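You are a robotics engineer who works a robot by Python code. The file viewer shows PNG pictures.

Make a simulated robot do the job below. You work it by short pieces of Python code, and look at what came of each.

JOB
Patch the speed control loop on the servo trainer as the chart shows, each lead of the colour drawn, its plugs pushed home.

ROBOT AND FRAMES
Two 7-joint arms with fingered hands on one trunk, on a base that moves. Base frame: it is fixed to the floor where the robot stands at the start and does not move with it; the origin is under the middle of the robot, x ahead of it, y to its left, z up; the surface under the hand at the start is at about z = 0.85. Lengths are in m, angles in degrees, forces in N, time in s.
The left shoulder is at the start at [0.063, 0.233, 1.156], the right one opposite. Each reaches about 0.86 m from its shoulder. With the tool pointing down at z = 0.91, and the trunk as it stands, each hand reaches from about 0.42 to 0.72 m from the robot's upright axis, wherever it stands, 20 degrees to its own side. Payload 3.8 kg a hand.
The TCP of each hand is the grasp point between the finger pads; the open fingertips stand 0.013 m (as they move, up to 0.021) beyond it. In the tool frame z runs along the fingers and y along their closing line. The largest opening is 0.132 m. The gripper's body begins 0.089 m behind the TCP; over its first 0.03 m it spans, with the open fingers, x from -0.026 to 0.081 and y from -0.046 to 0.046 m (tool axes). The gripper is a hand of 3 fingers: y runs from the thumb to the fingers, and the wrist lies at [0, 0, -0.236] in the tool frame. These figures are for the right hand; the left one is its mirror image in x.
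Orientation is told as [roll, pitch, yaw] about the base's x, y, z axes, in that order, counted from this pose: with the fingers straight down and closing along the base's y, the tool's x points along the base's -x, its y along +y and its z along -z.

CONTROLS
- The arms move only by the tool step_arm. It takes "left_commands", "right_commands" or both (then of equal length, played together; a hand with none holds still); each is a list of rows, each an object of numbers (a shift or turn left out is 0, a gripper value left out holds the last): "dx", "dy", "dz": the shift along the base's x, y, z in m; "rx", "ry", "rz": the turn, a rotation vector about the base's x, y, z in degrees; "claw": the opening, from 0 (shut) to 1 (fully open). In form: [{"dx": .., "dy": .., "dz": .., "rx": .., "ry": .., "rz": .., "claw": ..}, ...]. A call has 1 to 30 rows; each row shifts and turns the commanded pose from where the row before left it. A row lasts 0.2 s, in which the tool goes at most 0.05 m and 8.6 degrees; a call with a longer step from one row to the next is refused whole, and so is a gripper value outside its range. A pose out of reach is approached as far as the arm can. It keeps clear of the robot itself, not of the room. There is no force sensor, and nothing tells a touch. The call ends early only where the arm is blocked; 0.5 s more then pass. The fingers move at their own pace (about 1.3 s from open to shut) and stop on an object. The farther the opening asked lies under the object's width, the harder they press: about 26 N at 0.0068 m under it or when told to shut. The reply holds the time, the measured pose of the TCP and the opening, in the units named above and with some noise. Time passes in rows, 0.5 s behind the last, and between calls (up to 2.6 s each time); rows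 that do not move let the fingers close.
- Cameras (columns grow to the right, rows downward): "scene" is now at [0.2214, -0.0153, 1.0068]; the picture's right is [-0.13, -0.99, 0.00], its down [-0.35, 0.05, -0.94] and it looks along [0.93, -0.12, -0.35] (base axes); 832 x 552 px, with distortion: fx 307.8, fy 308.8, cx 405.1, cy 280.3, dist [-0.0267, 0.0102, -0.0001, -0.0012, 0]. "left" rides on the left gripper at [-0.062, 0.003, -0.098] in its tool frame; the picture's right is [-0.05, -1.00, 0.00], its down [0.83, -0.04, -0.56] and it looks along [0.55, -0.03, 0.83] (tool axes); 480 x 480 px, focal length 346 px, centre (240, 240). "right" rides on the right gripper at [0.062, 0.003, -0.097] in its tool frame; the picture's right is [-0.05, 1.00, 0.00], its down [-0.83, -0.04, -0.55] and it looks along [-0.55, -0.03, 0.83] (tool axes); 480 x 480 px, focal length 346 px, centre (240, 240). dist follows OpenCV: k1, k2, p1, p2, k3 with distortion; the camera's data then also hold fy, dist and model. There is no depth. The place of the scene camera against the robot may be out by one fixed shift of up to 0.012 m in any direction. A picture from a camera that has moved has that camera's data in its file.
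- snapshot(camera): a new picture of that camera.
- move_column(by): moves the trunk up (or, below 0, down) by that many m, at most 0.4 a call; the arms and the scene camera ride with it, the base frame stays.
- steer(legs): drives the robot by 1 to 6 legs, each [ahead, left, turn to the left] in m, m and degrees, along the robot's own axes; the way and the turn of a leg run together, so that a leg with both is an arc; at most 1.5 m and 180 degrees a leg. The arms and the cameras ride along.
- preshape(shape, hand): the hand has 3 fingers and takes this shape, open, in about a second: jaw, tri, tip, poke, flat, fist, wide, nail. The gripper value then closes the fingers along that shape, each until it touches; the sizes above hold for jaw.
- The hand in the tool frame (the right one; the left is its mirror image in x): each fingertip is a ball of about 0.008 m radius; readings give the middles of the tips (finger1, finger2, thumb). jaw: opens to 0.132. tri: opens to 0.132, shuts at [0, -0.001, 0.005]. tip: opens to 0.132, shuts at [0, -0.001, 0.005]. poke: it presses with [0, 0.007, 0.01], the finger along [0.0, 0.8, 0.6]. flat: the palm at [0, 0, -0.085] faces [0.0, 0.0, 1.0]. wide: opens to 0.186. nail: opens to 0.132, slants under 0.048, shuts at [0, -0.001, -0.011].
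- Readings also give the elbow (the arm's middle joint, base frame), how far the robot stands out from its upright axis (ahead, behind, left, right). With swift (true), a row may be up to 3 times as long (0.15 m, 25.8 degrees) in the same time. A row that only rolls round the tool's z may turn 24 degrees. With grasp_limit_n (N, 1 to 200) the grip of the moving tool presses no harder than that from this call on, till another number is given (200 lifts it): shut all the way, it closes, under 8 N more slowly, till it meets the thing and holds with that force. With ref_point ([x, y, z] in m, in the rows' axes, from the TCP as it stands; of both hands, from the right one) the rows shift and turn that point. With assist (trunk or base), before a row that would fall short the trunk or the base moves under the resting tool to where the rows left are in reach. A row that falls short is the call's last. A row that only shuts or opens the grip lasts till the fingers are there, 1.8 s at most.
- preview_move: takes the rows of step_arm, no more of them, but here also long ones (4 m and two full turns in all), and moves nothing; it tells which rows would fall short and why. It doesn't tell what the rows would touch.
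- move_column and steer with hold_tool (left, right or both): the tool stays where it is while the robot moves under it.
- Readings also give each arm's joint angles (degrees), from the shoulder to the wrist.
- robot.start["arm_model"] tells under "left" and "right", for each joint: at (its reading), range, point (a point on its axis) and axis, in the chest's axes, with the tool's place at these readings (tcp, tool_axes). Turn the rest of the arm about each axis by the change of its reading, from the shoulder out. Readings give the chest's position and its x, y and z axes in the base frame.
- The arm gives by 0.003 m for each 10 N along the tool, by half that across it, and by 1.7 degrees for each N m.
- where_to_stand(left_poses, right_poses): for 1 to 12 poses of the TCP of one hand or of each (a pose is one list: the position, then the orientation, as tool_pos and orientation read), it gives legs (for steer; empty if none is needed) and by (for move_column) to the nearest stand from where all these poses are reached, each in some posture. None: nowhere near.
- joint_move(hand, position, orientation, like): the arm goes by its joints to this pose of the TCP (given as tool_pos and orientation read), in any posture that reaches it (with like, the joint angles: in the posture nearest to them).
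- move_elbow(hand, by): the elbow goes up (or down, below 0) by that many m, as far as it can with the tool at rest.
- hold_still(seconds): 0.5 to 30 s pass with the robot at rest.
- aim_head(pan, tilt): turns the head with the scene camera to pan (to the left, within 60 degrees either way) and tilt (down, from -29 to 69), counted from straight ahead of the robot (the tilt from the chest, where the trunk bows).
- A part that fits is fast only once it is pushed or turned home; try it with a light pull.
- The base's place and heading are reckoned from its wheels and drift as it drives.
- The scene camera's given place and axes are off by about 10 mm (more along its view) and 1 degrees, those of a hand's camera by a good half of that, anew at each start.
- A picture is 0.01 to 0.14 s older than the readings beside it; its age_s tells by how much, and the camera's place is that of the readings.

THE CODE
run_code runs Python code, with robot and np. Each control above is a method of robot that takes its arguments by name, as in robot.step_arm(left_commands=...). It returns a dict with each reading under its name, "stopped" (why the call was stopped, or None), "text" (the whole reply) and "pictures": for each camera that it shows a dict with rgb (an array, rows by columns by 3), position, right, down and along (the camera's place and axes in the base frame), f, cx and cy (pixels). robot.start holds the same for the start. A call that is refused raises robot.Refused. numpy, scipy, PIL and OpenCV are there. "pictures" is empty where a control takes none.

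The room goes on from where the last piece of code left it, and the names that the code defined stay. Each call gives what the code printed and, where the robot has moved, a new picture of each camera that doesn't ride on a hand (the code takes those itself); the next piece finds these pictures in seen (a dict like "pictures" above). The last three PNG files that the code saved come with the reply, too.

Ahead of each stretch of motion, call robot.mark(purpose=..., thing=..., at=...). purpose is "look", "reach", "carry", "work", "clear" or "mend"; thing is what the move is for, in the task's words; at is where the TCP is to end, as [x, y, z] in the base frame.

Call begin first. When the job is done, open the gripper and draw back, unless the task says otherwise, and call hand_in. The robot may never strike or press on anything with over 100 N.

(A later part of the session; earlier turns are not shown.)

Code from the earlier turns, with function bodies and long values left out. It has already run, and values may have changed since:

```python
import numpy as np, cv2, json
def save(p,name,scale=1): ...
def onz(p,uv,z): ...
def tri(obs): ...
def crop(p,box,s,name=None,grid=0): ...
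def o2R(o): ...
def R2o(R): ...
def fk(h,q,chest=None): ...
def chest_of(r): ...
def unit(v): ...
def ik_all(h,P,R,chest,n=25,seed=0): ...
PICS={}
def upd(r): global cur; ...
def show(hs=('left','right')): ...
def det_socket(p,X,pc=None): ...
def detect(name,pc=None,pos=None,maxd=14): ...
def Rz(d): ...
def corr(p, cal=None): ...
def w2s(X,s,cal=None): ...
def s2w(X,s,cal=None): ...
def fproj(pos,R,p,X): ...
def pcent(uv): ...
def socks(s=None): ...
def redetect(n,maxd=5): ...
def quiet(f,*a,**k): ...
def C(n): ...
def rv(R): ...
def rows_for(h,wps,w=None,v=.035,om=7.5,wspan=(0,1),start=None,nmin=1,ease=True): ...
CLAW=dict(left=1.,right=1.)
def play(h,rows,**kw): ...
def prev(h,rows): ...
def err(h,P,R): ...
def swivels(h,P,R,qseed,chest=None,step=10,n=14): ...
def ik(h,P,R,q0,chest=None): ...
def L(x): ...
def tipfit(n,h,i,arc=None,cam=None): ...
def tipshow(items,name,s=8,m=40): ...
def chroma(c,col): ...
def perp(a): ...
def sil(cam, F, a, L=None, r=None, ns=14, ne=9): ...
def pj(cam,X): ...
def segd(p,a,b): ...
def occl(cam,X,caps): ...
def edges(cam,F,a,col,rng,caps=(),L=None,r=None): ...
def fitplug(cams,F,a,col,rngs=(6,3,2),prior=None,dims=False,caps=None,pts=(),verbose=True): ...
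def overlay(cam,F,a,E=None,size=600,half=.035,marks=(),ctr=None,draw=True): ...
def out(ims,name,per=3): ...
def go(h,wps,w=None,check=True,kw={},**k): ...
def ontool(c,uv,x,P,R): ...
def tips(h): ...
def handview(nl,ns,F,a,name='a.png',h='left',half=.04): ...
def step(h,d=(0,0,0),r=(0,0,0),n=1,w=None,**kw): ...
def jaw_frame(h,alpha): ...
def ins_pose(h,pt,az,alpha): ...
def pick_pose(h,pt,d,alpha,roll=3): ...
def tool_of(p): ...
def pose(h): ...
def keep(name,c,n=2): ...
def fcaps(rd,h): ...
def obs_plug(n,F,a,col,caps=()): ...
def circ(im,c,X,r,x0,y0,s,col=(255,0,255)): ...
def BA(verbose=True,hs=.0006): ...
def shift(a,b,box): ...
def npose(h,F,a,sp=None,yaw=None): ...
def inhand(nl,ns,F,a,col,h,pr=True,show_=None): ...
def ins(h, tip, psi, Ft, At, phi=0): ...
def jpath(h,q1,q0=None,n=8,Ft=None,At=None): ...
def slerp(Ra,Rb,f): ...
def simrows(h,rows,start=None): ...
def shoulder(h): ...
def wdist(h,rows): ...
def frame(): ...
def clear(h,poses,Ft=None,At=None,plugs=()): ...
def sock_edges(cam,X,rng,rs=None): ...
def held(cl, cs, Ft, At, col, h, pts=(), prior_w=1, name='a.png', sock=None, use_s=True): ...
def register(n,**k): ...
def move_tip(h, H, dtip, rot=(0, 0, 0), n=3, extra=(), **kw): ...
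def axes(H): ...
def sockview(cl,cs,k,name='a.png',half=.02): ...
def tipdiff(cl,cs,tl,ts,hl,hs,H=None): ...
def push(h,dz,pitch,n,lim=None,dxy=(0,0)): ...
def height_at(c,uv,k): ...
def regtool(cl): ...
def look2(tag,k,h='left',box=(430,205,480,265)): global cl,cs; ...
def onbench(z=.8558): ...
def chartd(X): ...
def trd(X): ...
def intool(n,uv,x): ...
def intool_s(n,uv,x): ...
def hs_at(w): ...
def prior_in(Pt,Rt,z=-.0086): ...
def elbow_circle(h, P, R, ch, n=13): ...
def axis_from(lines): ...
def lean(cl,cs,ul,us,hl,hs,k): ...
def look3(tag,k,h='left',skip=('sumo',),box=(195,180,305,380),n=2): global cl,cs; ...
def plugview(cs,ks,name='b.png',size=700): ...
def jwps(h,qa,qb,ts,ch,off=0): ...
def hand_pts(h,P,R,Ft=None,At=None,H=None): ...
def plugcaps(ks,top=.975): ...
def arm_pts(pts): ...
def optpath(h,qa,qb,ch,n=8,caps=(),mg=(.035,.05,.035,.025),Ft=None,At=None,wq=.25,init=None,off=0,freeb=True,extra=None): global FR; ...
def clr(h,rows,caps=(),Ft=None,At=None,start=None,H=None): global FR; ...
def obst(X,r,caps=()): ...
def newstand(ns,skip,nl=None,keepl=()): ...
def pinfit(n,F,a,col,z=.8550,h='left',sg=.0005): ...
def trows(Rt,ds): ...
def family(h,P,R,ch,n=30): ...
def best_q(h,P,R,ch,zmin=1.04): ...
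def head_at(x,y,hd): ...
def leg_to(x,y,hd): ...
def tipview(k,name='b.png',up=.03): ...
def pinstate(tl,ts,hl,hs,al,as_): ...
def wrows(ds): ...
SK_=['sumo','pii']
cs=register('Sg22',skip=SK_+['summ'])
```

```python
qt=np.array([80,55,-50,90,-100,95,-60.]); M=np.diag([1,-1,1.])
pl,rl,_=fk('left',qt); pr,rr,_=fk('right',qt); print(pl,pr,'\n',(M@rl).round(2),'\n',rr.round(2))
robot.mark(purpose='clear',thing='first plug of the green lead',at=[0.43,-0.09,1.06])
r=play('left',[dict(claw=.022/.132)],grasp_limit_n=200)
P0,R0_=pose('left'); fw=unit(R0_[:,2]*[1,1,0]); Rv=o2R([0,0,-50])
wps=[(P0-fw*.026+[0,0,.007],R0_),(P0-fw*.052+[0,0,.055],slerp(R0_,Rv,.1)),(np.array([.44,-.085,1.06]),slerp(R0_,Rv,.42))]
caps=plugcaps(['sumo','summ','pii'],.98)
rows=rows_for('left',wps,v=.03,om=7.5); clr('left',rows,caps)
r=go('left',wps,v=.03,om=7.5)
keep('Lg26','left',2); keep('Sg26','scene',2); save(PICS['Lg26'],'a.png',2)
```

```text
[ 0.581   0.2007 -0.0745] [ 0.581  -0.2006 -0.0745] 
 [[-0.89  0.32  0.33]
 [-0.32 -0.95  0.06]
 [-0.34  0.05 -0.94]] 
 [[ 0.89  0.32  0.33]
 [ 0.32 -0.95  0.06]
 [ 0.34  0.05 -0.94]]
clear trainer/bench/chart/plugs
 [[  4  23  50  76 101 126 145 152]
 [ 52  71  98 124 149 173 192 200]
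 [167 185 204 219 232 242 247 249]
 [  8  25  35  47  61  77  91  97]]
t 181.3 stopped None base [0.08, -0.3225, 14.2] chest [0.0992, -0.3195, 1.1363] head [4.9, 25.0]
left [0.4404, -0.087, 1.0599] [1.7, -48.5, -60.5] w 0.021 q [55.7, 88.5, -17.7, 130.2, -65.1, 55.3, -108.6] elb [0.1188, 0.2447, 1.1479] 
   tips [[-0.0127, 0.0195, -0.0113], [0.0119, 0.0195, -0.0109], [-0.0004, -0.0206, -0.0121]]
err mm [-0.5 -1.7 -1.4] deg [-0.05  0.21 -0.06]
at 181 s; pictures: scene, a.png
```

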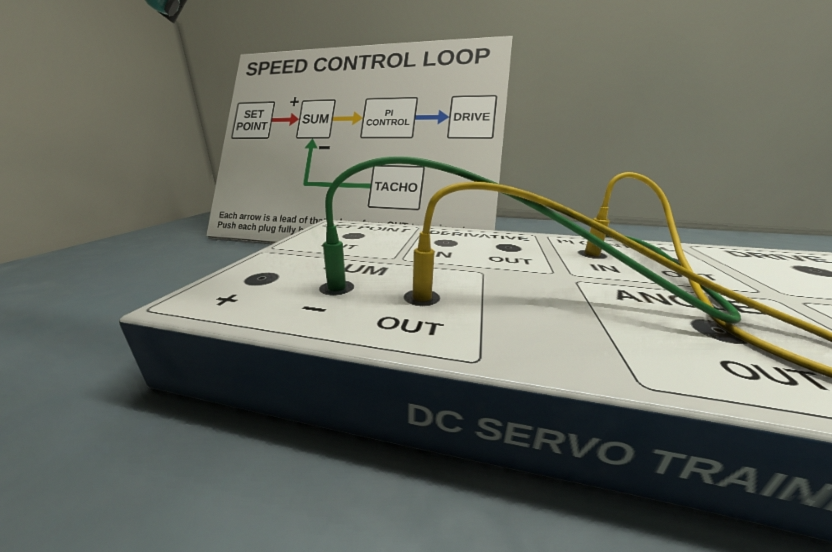

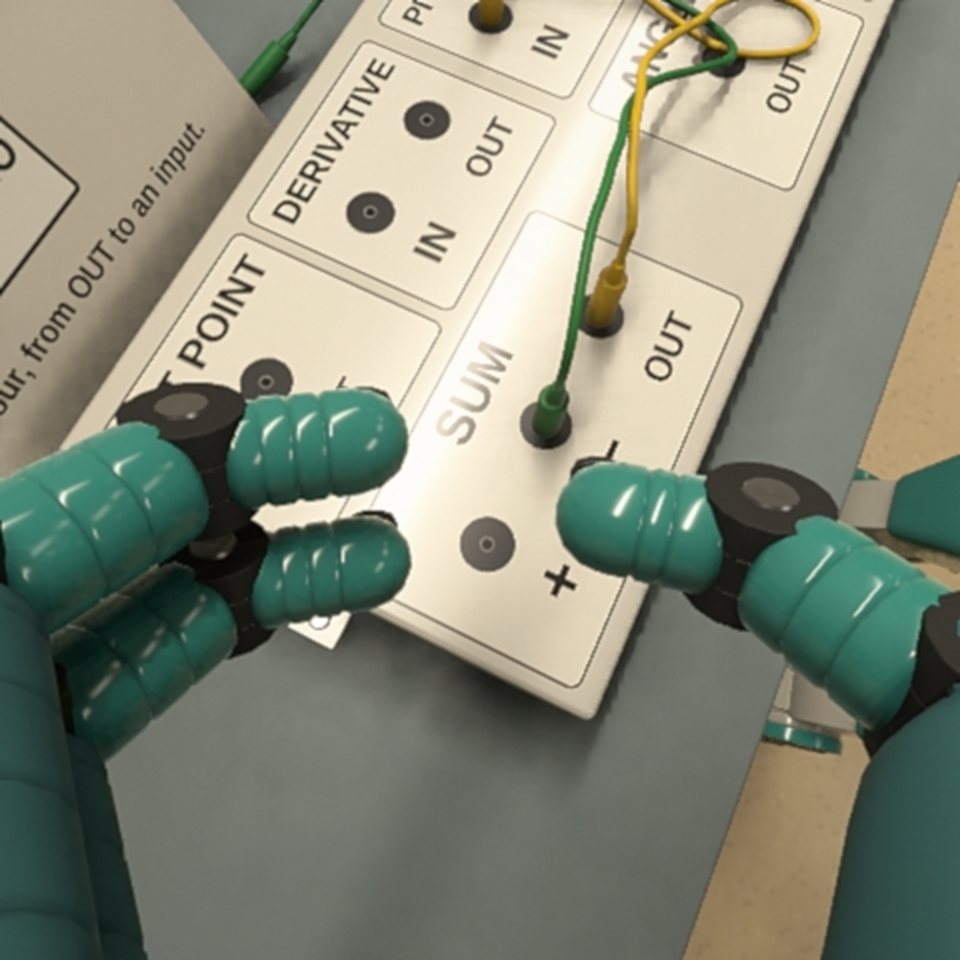

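```python
cl=register('Lg26',skip=['sumo','pii','summ','angle'])
crop(cl,(105,0,185,70),10,'a.png',10)
B0=onz(cl,(139.5,25),.8555); F0=onz(cl,(124,43),.8555); print(B0,F0,onz(cl,(146,17),.8555),onz(cl,(160,0),.86))
a=unit(F0-B0); print(a,B0+a*.03)
show(['right']); print(shoulder('right'))
```

```text
Lg26 reg [ 0.43  3.22 -0.96 -0.1   0.09  1.75 -0.06] {'sump': 36, 'setp': 27, 'deri': 36, 'dero': 36} rms 0.26
[ 0.6904 -0.2817  0.8555] [ 0.6901 -0.2526  0.8555] [ 0.691  -0.2948  0.8555] [ 0.6881 -0.3194  0.86  ]
[-0.0106  0.9999  0.    ] [ 0.6901 -0.2517  0.8555]
t 181.3 stopped None base [0.08, -0.3225, 14.2] chest [0.0992, -0.3195, 1.1363] head [4.9, 25.0]
right [0.5679, -0.7222, 1.1369] [-0.1, -0.1, 14.3] w 0.1317 q [30.1, 111.9, 11.6, 89.0, -68.0, 111.3, 102.1] elb [0.3119, -0.8197, 1.2549] 
   tips [[0.0121, 0.0737, 0.0052], [-0.0119, 0.0744, 0.0048], [0.0002, -0.0743, 0.0043]]
[ 0.1877 -0.5468  1.1291]
at 181 s; pictures: a.png
```

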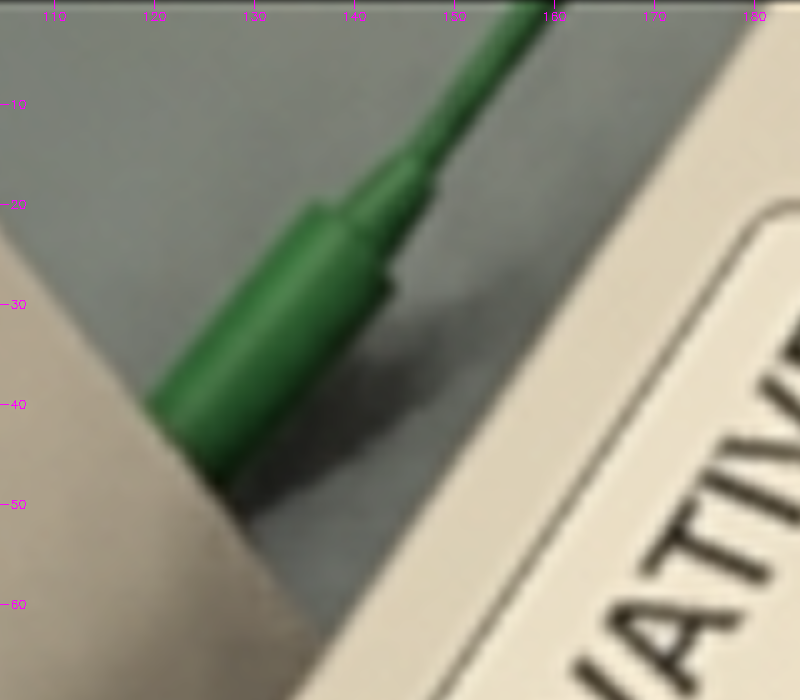

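```python
robot.mark(purpose='reach',thing='second plug of the green lead',at=[0.71,-0.28,0.86])
r=upd(robot.preshape(shape='nail',hand='right')); CLAW['right']=1.; show(['right'])
P0,R0_=pose('right'); Pv=np.array([.70,-.335,.955]); Rv=o2R([0,0,95])
wps=[(np.array([.66,-.52,1.04]),slerp(R0_,Rv,.55)),(np.array([.70,-.38,.975]),slerp(R0_,Rv,.95)),(Pv,Rv)]
rows=rows_for('right',wps,w=.085,v=.04); prev('right',rows); clr('right',rows,caps,H=hs_at(.11)); print(wdist('right',rows))
ch=chest_of(cur)
for m,q,e in ik_all('right',np.array([.715,-.277,.847]),Rv,ch,12)[:4]: print(round(m),q.round(),e.round(2))
```

```text
t 182.2 stopped None base [0.08, -0.3225, 14.2] chest [0.0992, -0.3195, 1.1363] head [4.9, 25.0]
right [0.5679, -0.7222, 1.1368] [-0.1, -0.1, 14.3] w 0.1317 q [30.0, 111.9, 11.6, 89.0, -68.0, 111.3, 102.1] elb [0.3119, -0.8197, 1.2549] 
   tips [[0.0121, 0.0737, 0.0052], [-0.0119, 0.0744, 0.0048], [0.0002, -0.0743, 0.0043]]
13 rows: right hand would fall short: row 8, 9, 10, 11, 12, 13 (row 8: joint 2 at its end (1 is at the shoulder); short by 0.006 m and 1.0 degrees; another posture of the arm reaches the last pose; with assist the robot looks for a place from which the rows are in reach)
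right fingertips at the last pose, as now bent (base frame): [[0.628, -0.355, 0.95], [0.626, -0.331, 0.95], [0.775, -0.33, 0.951]]
clear trainer/bench/chart/plugs
 [[249 226 204 185 169 153 138 123 108  93  78  65  60]
 [280 265 249 233 217 201 186 171 156 141 126 113 107]
 [440 407 375 344 314 285 258 232 204 172 130  98  84]
 [318 284 251 219 188 157 129 104  80  58  35  15  10]]
[0.48 0.48 0.48 0.48 0.48 0.49 0.5  0.51 0.52 0.54 0.55 0.55 0.56]
41 [ 108.   35.  -96.   54.  106.  -74. -131.] [ 0.52 -0.49  1.16]
37 [104.  35. -87.  54. -82.  78.  50.] [ 0.52 -0.5   1.14]
36 [ 104.   35.  -87.   54.   98.  -79. -130.] [ 0.52 -0.5   1.14]
35 [103.  35. -84.  54. -85.  80.  50.] [ 0.52 -0.5   1.13]
at 182 s; pictures: scene
```

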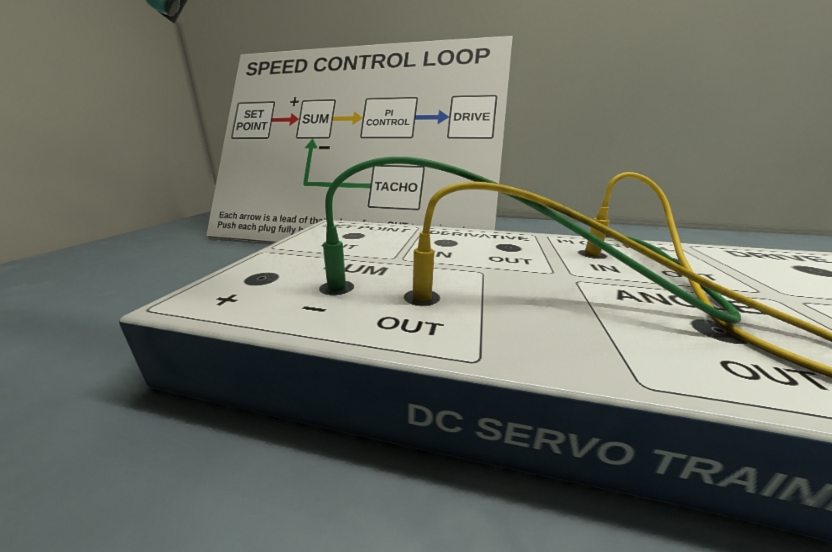

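```python
Pv=np.array([.705,-.345,.975]); q0=np.array(cur['right_joint angles']); q1=ik('right',Pv,Rv,[104,40,-70,68,-85,92,45],ch); print(q1.round())
FR=frame()
for t in np.linspace(0,1,9):
    p,r_,pts=fk('right',q0+(q1-q0)*t,ch); print(p.round(3),r_[:,2].round(2),'elb',pts[3].round(2),(obst(*hand_pts('right',p,r_,H=hs_at(.132)),caps).min(1)*1e3).round())
```

```text
[106.  50. -70.  70. -86.  96.  52.]
[ 0.568 -0.722  1.137] [ 0. -0. -1.] elb [ 0.31 -0.82  1.25] [260. 289. 454. 331.]
[ 0.59  -0.72   1.095] [-0.01  0.11 -0.99] elb [ 0.33 -0.83  1.22] [231. 239. 440. 318.]
[ 0.616 -0.698  1.053] [-0.04  0.2  -0.98] elb [ 0.35 -0.82  1.18] [193. 190. 411. 289.]
[ 0.642 -0.656  1.016] [-0.08  0.26 -0.96] elb [ 0.39 -0.8   1.15] [150. 148. 368. 248.]
[ 0.665 -0.6    0.987] [-0.11  0.28 -0.95] elb [ 0.42 -0.77  1.13] [113. 117. 316. 198.]
[ 0.683 -0.535  0.969] [-0.14  0.26 -0.96] elb [ 0.46 -0.73  1.13] [ 91. 101. 262. 144.]
[ 0.695 -0.468  0.962] [-0.14  0.2  -0.97] elb [ 0.49 -0.69  1.14] [ 79.  99. 212.  91.]
[ 0.701 -0.403  0.964] [-0.09  0.11 -0.99] elb [ 0.51 -0.63  1.15] [ 75. 108. 167.  45.]
[ 0.705 -0.345  0.975] [ 0.  0. -1.] elb [ 0.52 -0.58  1.18] [ 80. 127.  94.  17.]
at 182 s; pictures: none, as the robot has not moved
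```

```python
Pv=np.array([.712,-.335,.965]); q1=ik('right',Pv,Rv,q1,ch)
r=upd(robot.joint_move(hand='right',position=L(Pv),orientation=[0,0,95],like=L(q1))); show(['right'])
keep('Rg2','right',2); keep('Sg27','scene',2); save(PICS['Rg2'],'a.png',2)
```

```text
t 185.7 stopped None base [0.08, -0.3225, 14.2] chest [0.0979, -0.3199, 1.1385] head [4.9, 25.0]
right [0.7113, -0.3347, 0.9649] [0.0, -0.1, 95.0] w 0.1317 q [104.2, 47.2, -69.4, 66.1, -88.0, 95.2, 51.1] elb [0.5209, -0.565, 1.1778] 
   tips [[0.0121, 0.0737, 0.0052], [-0.0119, 0.0744, 0.0048], [0.0002, -0.0743, 0.0043]]
at 186 s; pictures: scene, a.png
```

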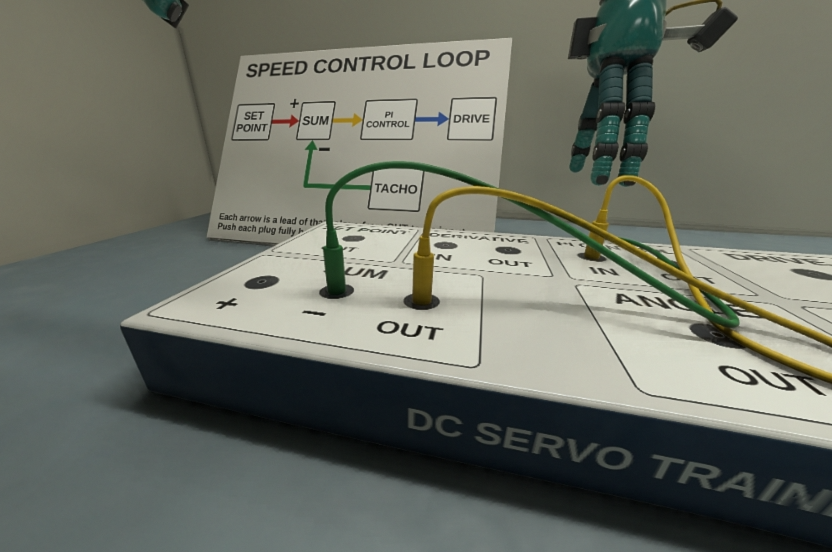

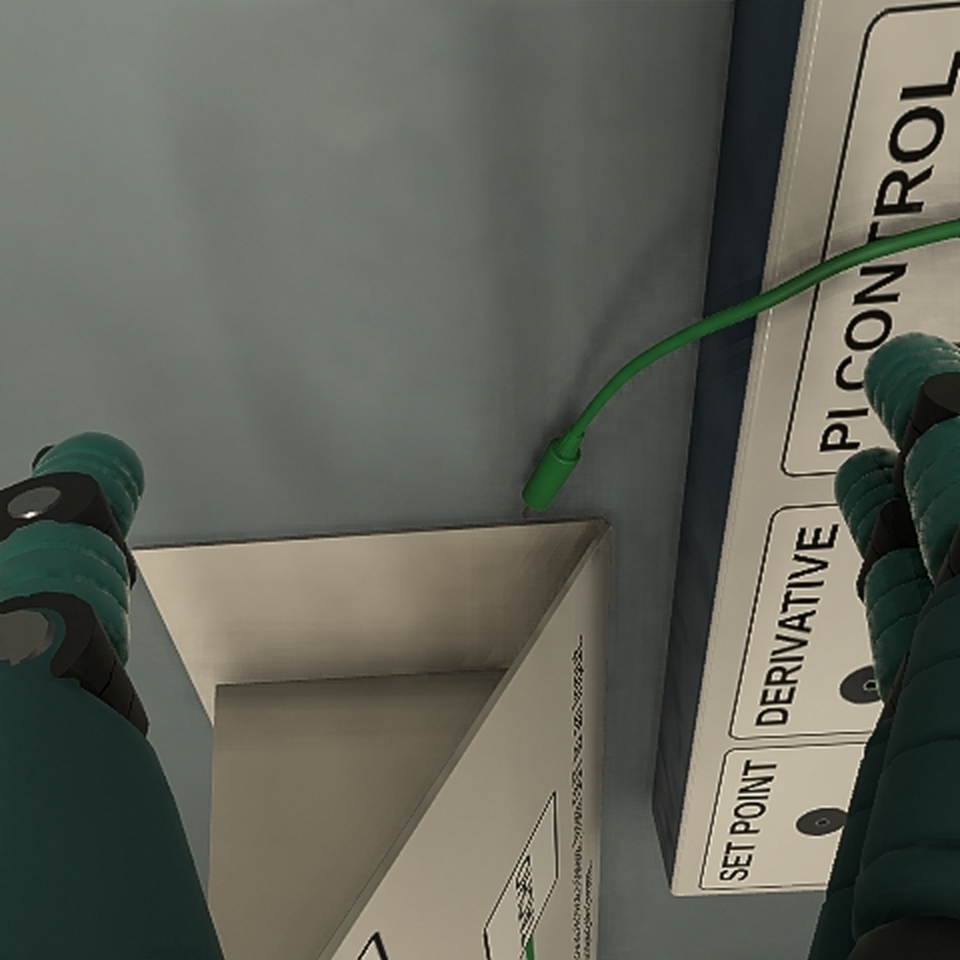

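```python
cr=register('Rg2',skip=['sumo','pii','summ','angle','dero','pio'],sig=.002); cl=register('Lg26',skip=['sumo','pii','summ','angle'])
crop(cr,(245,195,315,275),11,'a.png',10)
print('chart corner',onz(cr,(304.5,261),.852),onz(C('Lg2'),(285,252),.852),'wall',onz(cr,(367,2),.85),onz(cr,(326,405),.85))
for nm,u1,u2 in(('relief',(288.5,216),(146,17)),('shoulder',(283,224.5),(139.5,25))): print(nm,tri([(cr,u1),(cl,u2)]))
```

```text
Rg2 reg [ 1.02  0.58 -0.44  0.39 -0.53  0.51  0.03] {'setp': 30, 'deri': 22} rms 0.21
Lg26 reg [ 0.43  3.22 -0.96 -0.1   0.09  1.75 -0.06] {'sump': 36, 'setp': 27, 'deri': 36, 'dero': 36} rms 0.26
chart corner [ 0.6611 -0.2365  0.852 ] [ 0.6602 -0.2369  0.852 ] wall [ 0.6512 -0.4044  0.85  ] [ 0.6088 -0.033   0.85  ]
relief (array([ 0.681 , -0.2857,  0.8674]), [array([ 0.1157, -0.0855]), array([-0.0904, -0.0099])])
shoulder (array([ 0.6835, -0.2762,  0.8633]), [array([-0.3239,  0.2434]), array([0.265 , 0.0347])])
at 186 s; pictures: a.png
```

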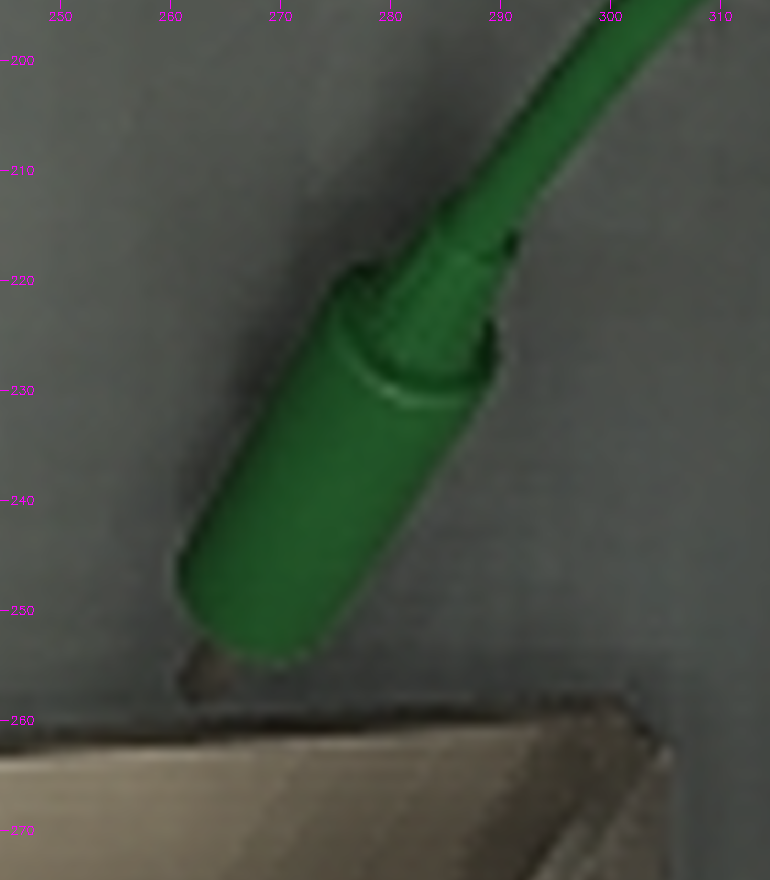

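```python
B0=np.array([.6835,-.2762,.8633]); F0=onz(cr,(268.5,248),.8555); print(F0,np.linalg.norm(F0-B0))
F,a,E=fitplug([cr,cl],F0,F0-B0,'green',caps=[[],[]],rngs=(3,2,2)); Fg,ag=F.copy(),a.copy()
print('tip',F+a*.0137,'shoulder',F-a*.03,'incl',np.degrees(np.arcsin(a[2])),'az',np.degrees(np.arctan2(a[1],a[0])))
out([overlay(cr,F,a,E[0],700,.035),overlay(cl,F,a,E[1],700,.035)],'a.png')
print('cable over the edge',onz(cr,(385,150),.902),onz(cr,(478,114),.905),'mid',onz(cr,(320,181),.885))
o,ex,ey=frame(); uvz=lambda X:np.r_[(X-o)@ex,(X-o)@ey,X[2]].round(4)
print('uv F',uvz(F),'B',uvz(F-a*.03),'chart corner',uvz(np.array([.6607,-.2367,.852])),'wall',uvz(np.array([.6512,-.4044,.85])))
```

```text
[ 0.6908 -0.2507  0.8555] 0.027674629697696157
F [ 0.6911 -0.2498  0.8541] a [ 0.2491  0.9111 -0.3283] dims [0.03   0.0058] n [38, 30] rms 0.35 sd mm [0.14 0.18 0.24] deg [0.4 0.7]
tip [ 0.6945 -0.2374  0.8496] shoulder [ 0.6836 -0.2772  0.864 ] incl -19.165707285693795 az 74.71075483583412
cable over the edge [ 0.644  -0.3442  0.902 ] [ 0.6074 -0.3632  0.905 ] mid [ 0.6688 -0.3192  0.885 ]
uv F [ 0.2322 -0.1753  0.8541] B [ 0.2219 -0.2017  0.864 ] chart corner [ 0.2032 -0.1591  0.852 ] wall [ 0.1767 -0.325   0.85  ]
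at 186 s; pictures: a.png
```

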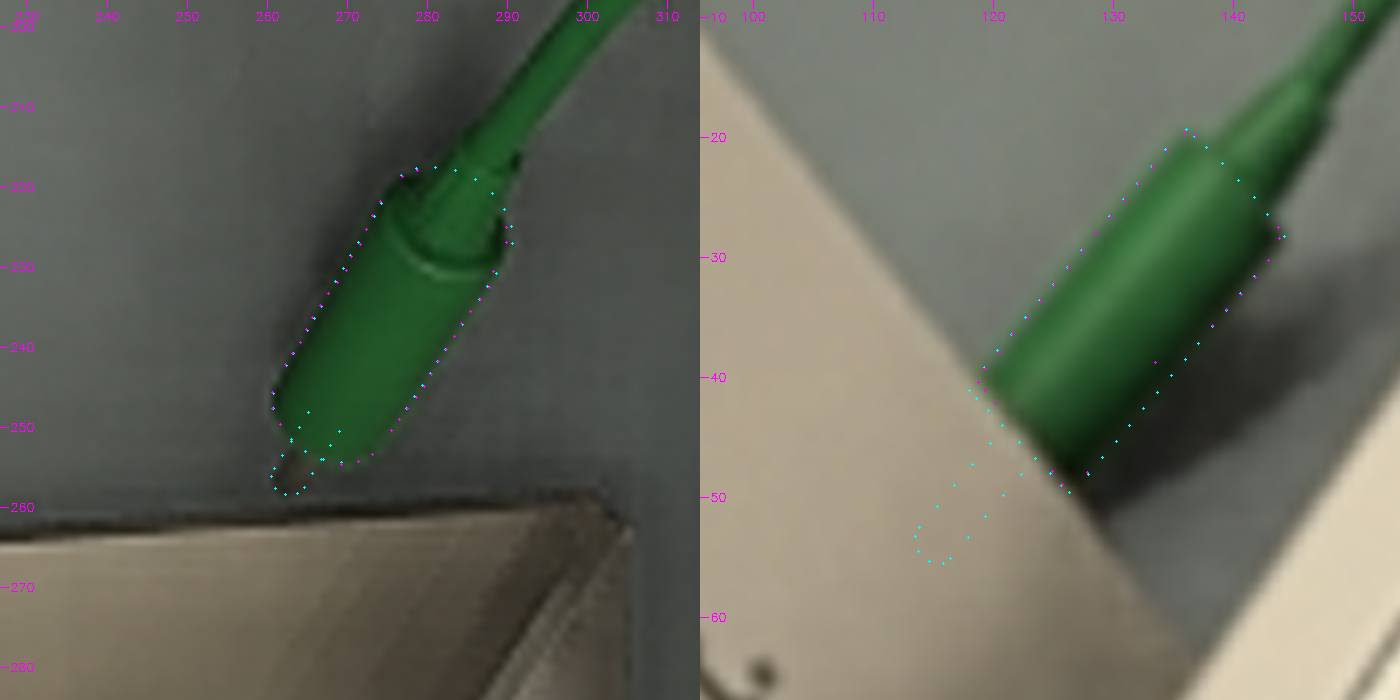

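```python
Rp=o2R([0,0,89]); Pp=np.array([.7155,-.2725,.905])
wps=[(np.array([.7145,-.30,.935]),slerp(Rv,Rp,.7)),(Pp,Rp)]
rows=rows_for('right',wps,w=.08,v=.016); clr('right',rows,caps,H=hs_at(.08))
r=go('right',wps,w=.08,v=.016,wspan=(0,.85))
keep('Rg3','right',2); keep('Sg28','scene',2); save(PICS['Rg3'],'a.png',2); crop(PICS['Sg28'],(480,60,680,260),5,'b.png',20)
```

```text
clear trainer/bench/chart/plugs
 [[ 69  60  51  41  30  22  18]
 [112 103  92  82  71  62  57]
 [ 79  69  57  44  32  23  19]
 [ 39  40  40  42  45  49  51]]
t 187.6 stopped None base [0.08, -0.3225, 14.2] chest [0.0978, -0.3198, 1.1385] head [4.9, 25.0]
right [0.7164, -0.273, 0.9049] [0.1, 0.2, 88.8] w 0.0823 q [102.6, 34.7, -72.0, 54.0, -91.3, 90.0, 56.5] elb [0.5225, -0.4991, 1.1422] 
   tips [[0.0122, 0.0486, 0.0049], [-0.0114, 0.0489, 0.0049], [0.0005, -0.051, 0.0038]]
err mm [ 0.   0.7 -1.1] deg [-0.16  0.02 -0.1 ]
at 188 s; pictures: scene, a.png, b.png
```

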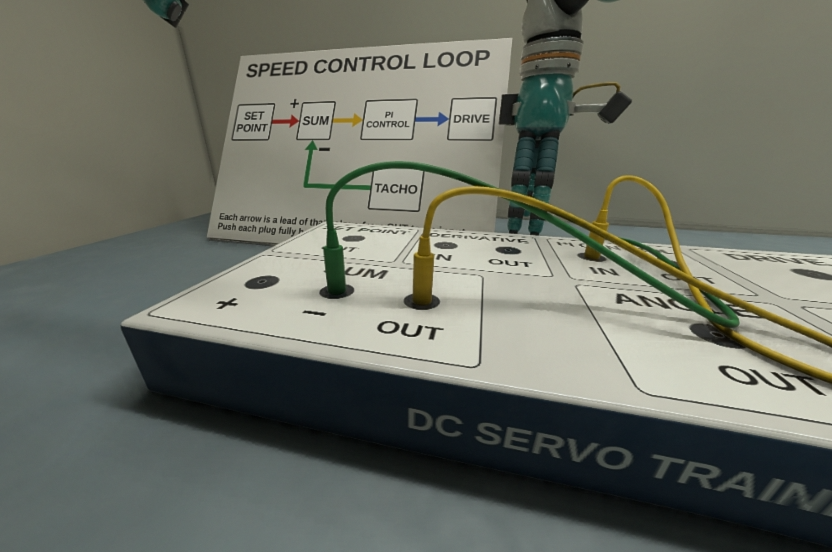

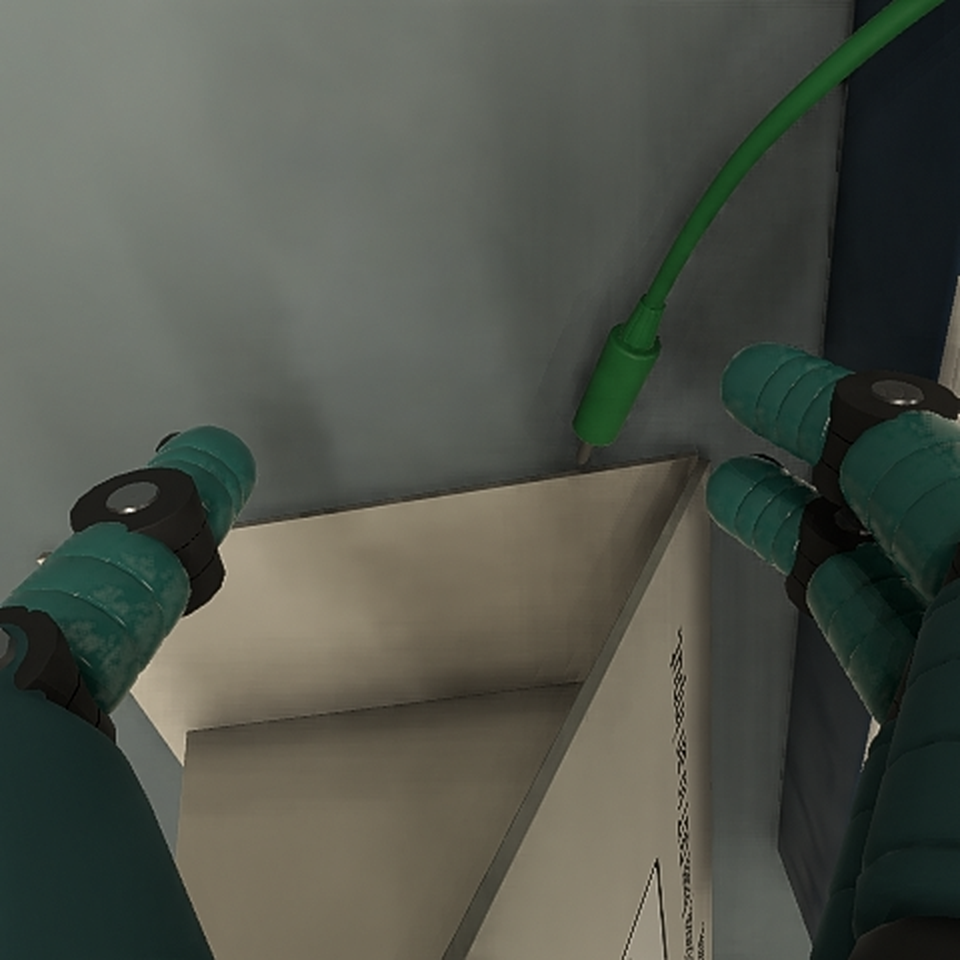

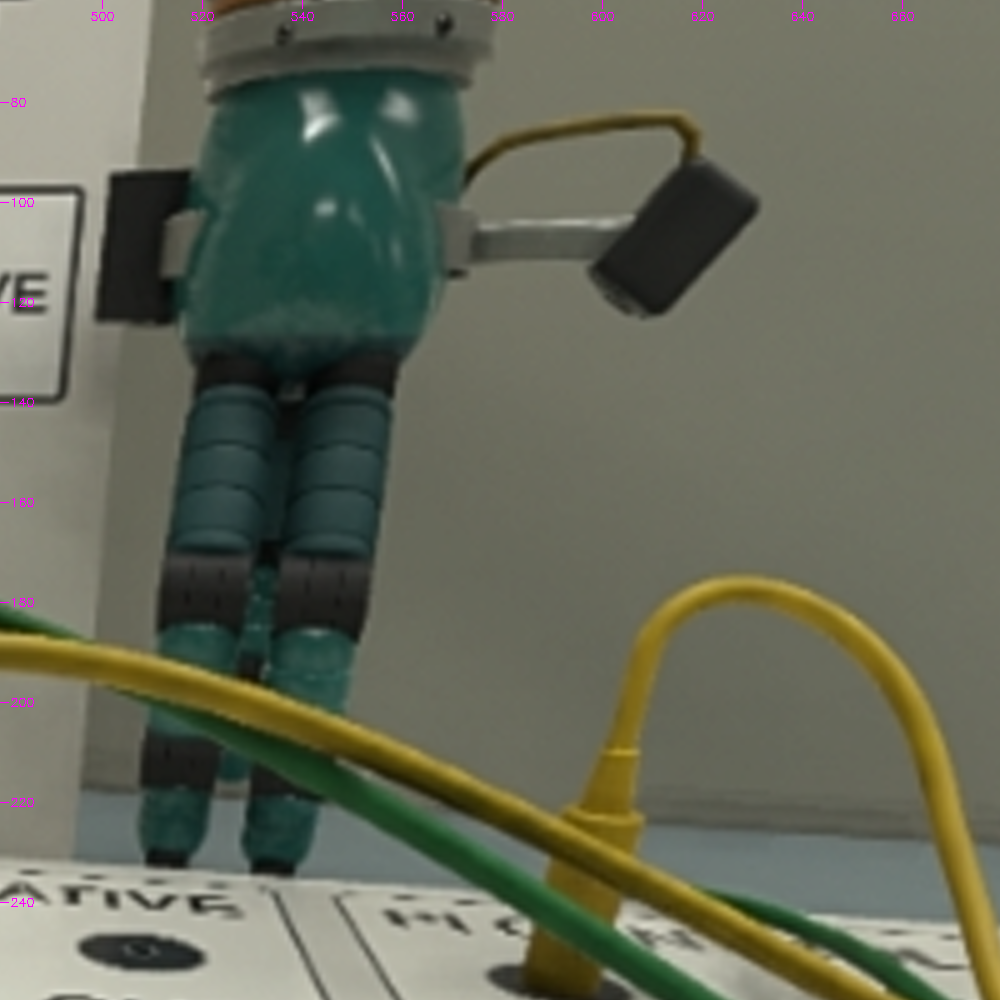

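```python
def ballview(n,h,name='a.png',s=6,r=.0083):
    c=C(n); Pt,Rt=tool_of(PICS[n]); ims=[]
    for t in PICS[n]['rd'][h+'_fingertips']:
        X=Pt+Rt@np.array(t); uv=pj(c,X)[0]; b=(int(uv[0])-50,int(uv[1])-50); im=crop(c,b+(b[0]+100,b[1]+100),s,None,10)
        v=unit(X-c['position']); u,w=perp(v)
        for q in pj(c,np.array([X+r*(np.cos(k)*u+np.sin(k)*w) for k in np.linspace(0,6.28,40)]+[X])): cv2.circle(im,(int((q[0]-b[0]+.5)*s),int((q[1]-b[1]+.5)*s)),1,(255,0,255),-1)
        ims.append(im); print(t,uv.round(1))
    out(ims,name)
ballview('Rg3','right'); ballview('Lg2','left','b.png')
print('k2 finger',intool('Rg3',(449,196.5),.021),'k2 thumb',intool('Rg3',(66.5,249),.0105),'k1 thumb',intool('Rg3',(-4,322),.012))
cr3=C('Rg3'); F,a,E=fitplug([cr3,C('Rg2')],Fg,ag,'green',caps=[[],[]],rngs=(6,3,2)); Pt,Rt=tool_of(PICS['Rg3']); print('plug in tool',(Rt.T@(F-Pt)*1e3).round(1),(Rt.T@a).round(3))
print('wall',onz(cr3,(427,2),.849),onz(cr3,(389,424),.849),'chart corner',onz(cr3,(355,230),.852))
```

```text
[0.0122, 0.0486, 0.0049] [386.7 188. ]
[-0.0114, 0.0489, 0.0049] [376.3 244.9]
[0.0005, -0.051, 0.0038] [106.  233.3]
[-0.0118, 0.0397, 0.0002] [108.4 185.2]
[0.0122, 0.0397, -0.0001] [119.7 249.6]
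[-0.0006, -0.0399, -0.0014] [357.5 227.4]
k2 finger [ 21.   54.8 -19.6] k2 thumb [ 10.5 -52.3 -20. ] k1 thumb [ 12.  -55.2 -49.4]
F [ 0.6902 -0.25    0.8543] a [ 0.2239  0.9016 -0.3702] dims [0.03   0.0058] n [34, 38] rms 0.33 sd mm [0.16 0.6  0.85] deg [0.4 1.2]
plug in tool [-21.5  25.7  49.6] [-0.907 -0.207  0.368]
wall [ 0.6422 -0.3342  0.849 ] [ 0.6079 -0.0339  0.849 ] chart corner [ 0.6592 -0.236   0.852 ]
at 188 s; pictures: a.png, b.png
```

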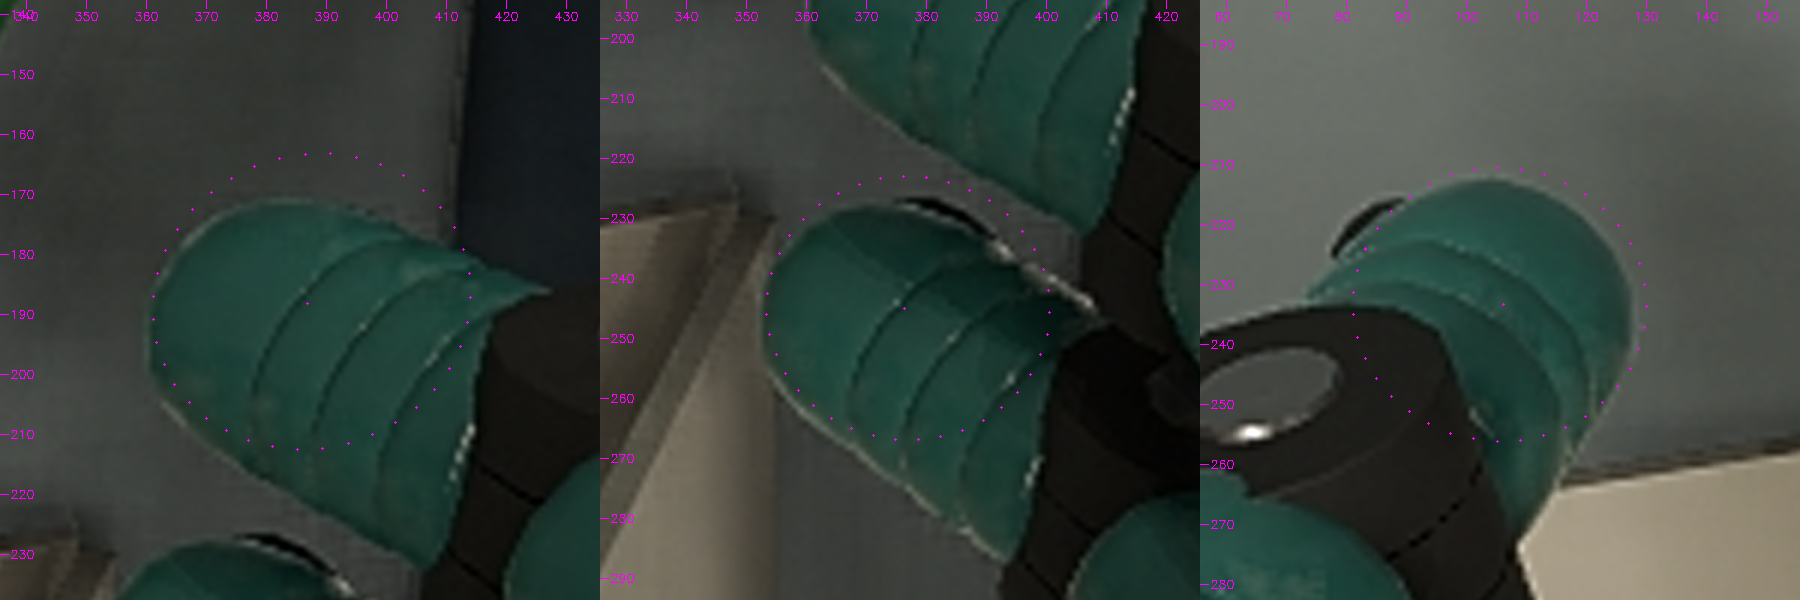

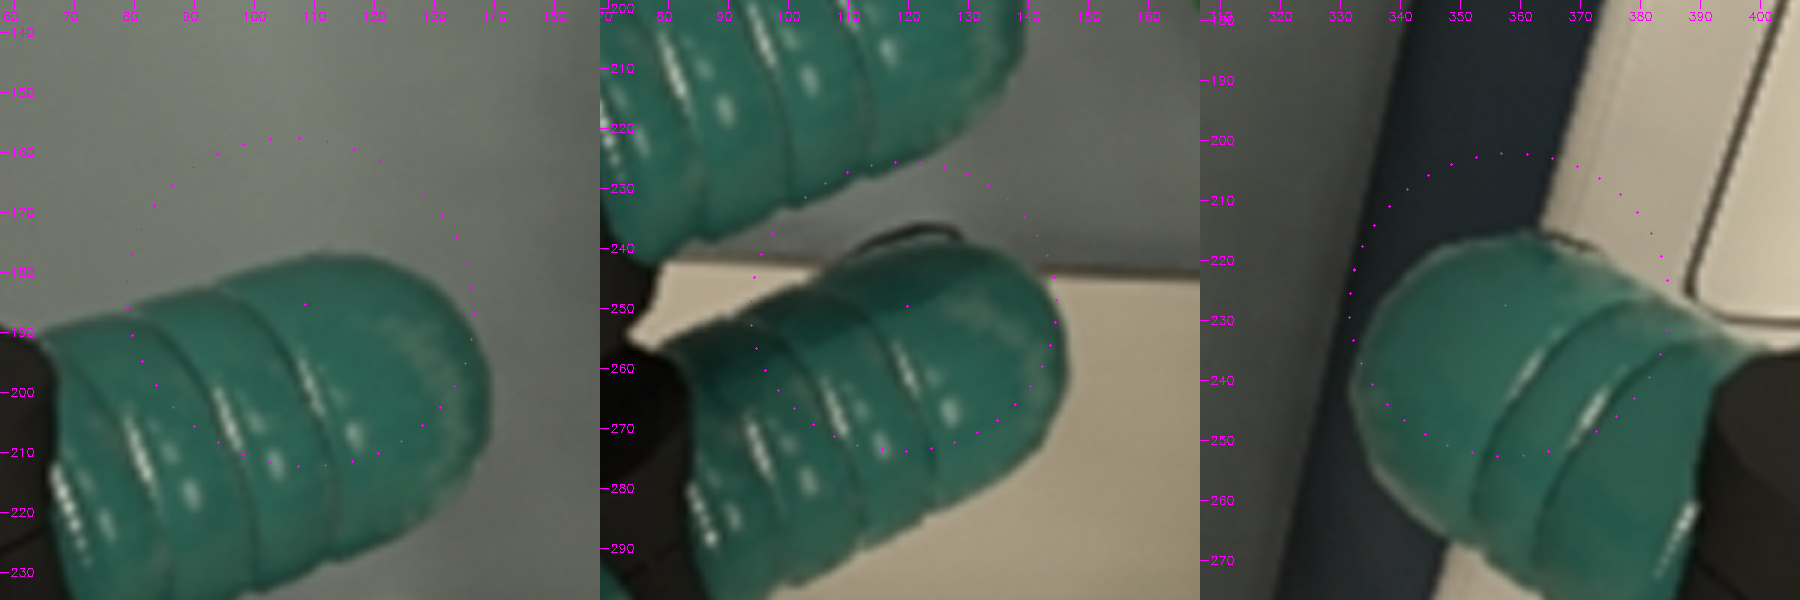

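```python
robot.mark(purpose='work',thing='second plug of the green lead (sweep it clear of the trainer)',at=[0.716,-0.273,0.856])
rows=trows(Rt,[(.5,0,9),(.5,0,12),(0,0,10),(0,0,5.5)])
sw=trows(Rt,[(0,0,z) for z in (.5,1.2,1.6,1.9,2,2,1.8)])
for x,w in zip(sw,(.075,.070,.065,.060,.055,.050,.045)): x['claw']=w/.132
r=play('right',rows+sw); show(['right'])
keep('Rg4','right',2); save(PICS['Rg4'],'a.png',2)
```

```text
t 190.9 stopped None base [0.08, -0.3225, 14.2] chest [0.0978, -0.3198, 1.1385] head [4.9, 25.0]
right [0.7161, -0.2743, 0.8563] [0.1, 0.2, 88.8] w 0.0489 q [98.9, 33.1, -73.3, 52.9, -93.0, 85.7, 56.0] elb [0.5184, -0.4964, 1.1152] 
   tips [[0.0115, 0.0307, -0.0102], [-0.0118, 0.0316, -0.0108], [0.0, -0.0335, -0.0109]]
at 191 s; pictures: scene, a.png
```

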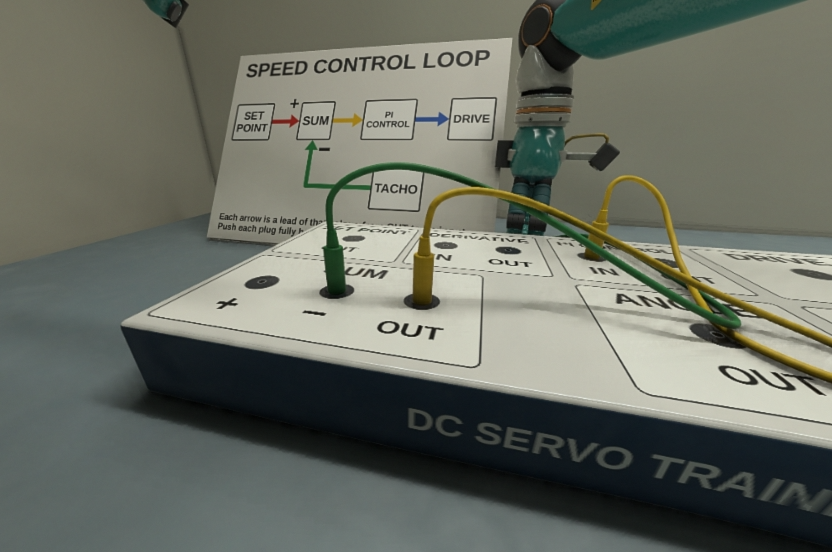

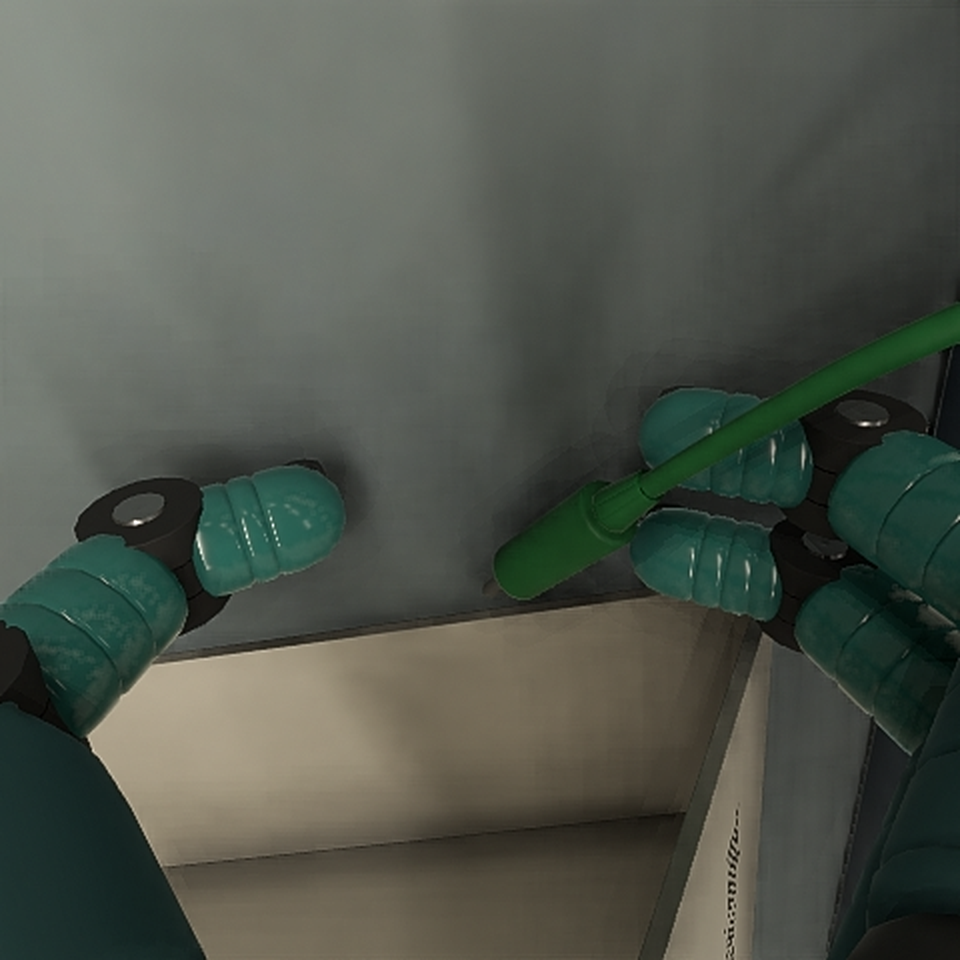

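```python
cr=C('Rg4'); Pt,Rt=tool_of(PICS['Rg4'])
F0=onz(cr,(260,286),.855); best=None
for zb in np.arange(.858,.88,.001):
    B0=onz(cr,(303,255),zb); 
    if abs(np.linalg.norm(B0-F0)-.03)<.0006: print(zb,B0)
B0=onz(cr,(303,255),.868)
F,a,E=fitplug([cr],F0,F0-B0,'green',caps=[[]],rngs=(4,3,2),prior=lambda F,a:np.array([((F+a*.012)[2]-.851)/.0007]))
print('tip',F+a*.0137,'shoulder',F-a*.03,'incl',np.degrees(np.arcsin(a[2])),'az',np.degrees(np.arctan2(a[1],a[0]))); print('in tool',(Rt.T@(F-Pt)*1e3).round(1),(Rt.T@a).round(3),Pt)
print('chart foot edge',onz(cr,(310,299),.852),onz(cr,(90,330),.852))
out([overlay(cr,F,a,E[0],800,.035)],'a.png'); keep('Sg29','scene',2); crop(PICS['Sg29'],(480,170,780,340),5,'b.png',20)
```

```text
0.867 [ 0.6964 -0.2697  0.867 ]
F [ 0.7112 -0.249   0.8572] a [ 0.4518  0.7656 -0.4581] dims [0.03   0.0058] n [25] rms 0.32 sd mm [0.18 0.87 0.87] deg [1.2 1.1]
tip [ 0.7174 -0.2385  0.8509] shoulder [ 0.6976 -0.2719  0.8709] incl -27.261473924618404 az 59.4533924849404
in tool [-24.3   4.1  -0.2] [-0.774 -0.438  0.457] [ 0.7149 -0.2733  0.857 ]
chart foot edge [ 0.6902 -0.235   0.852 ] [ 0.7887 -0.2236  0.852 ]
at 191 s; pictures: a.png, b.png
```

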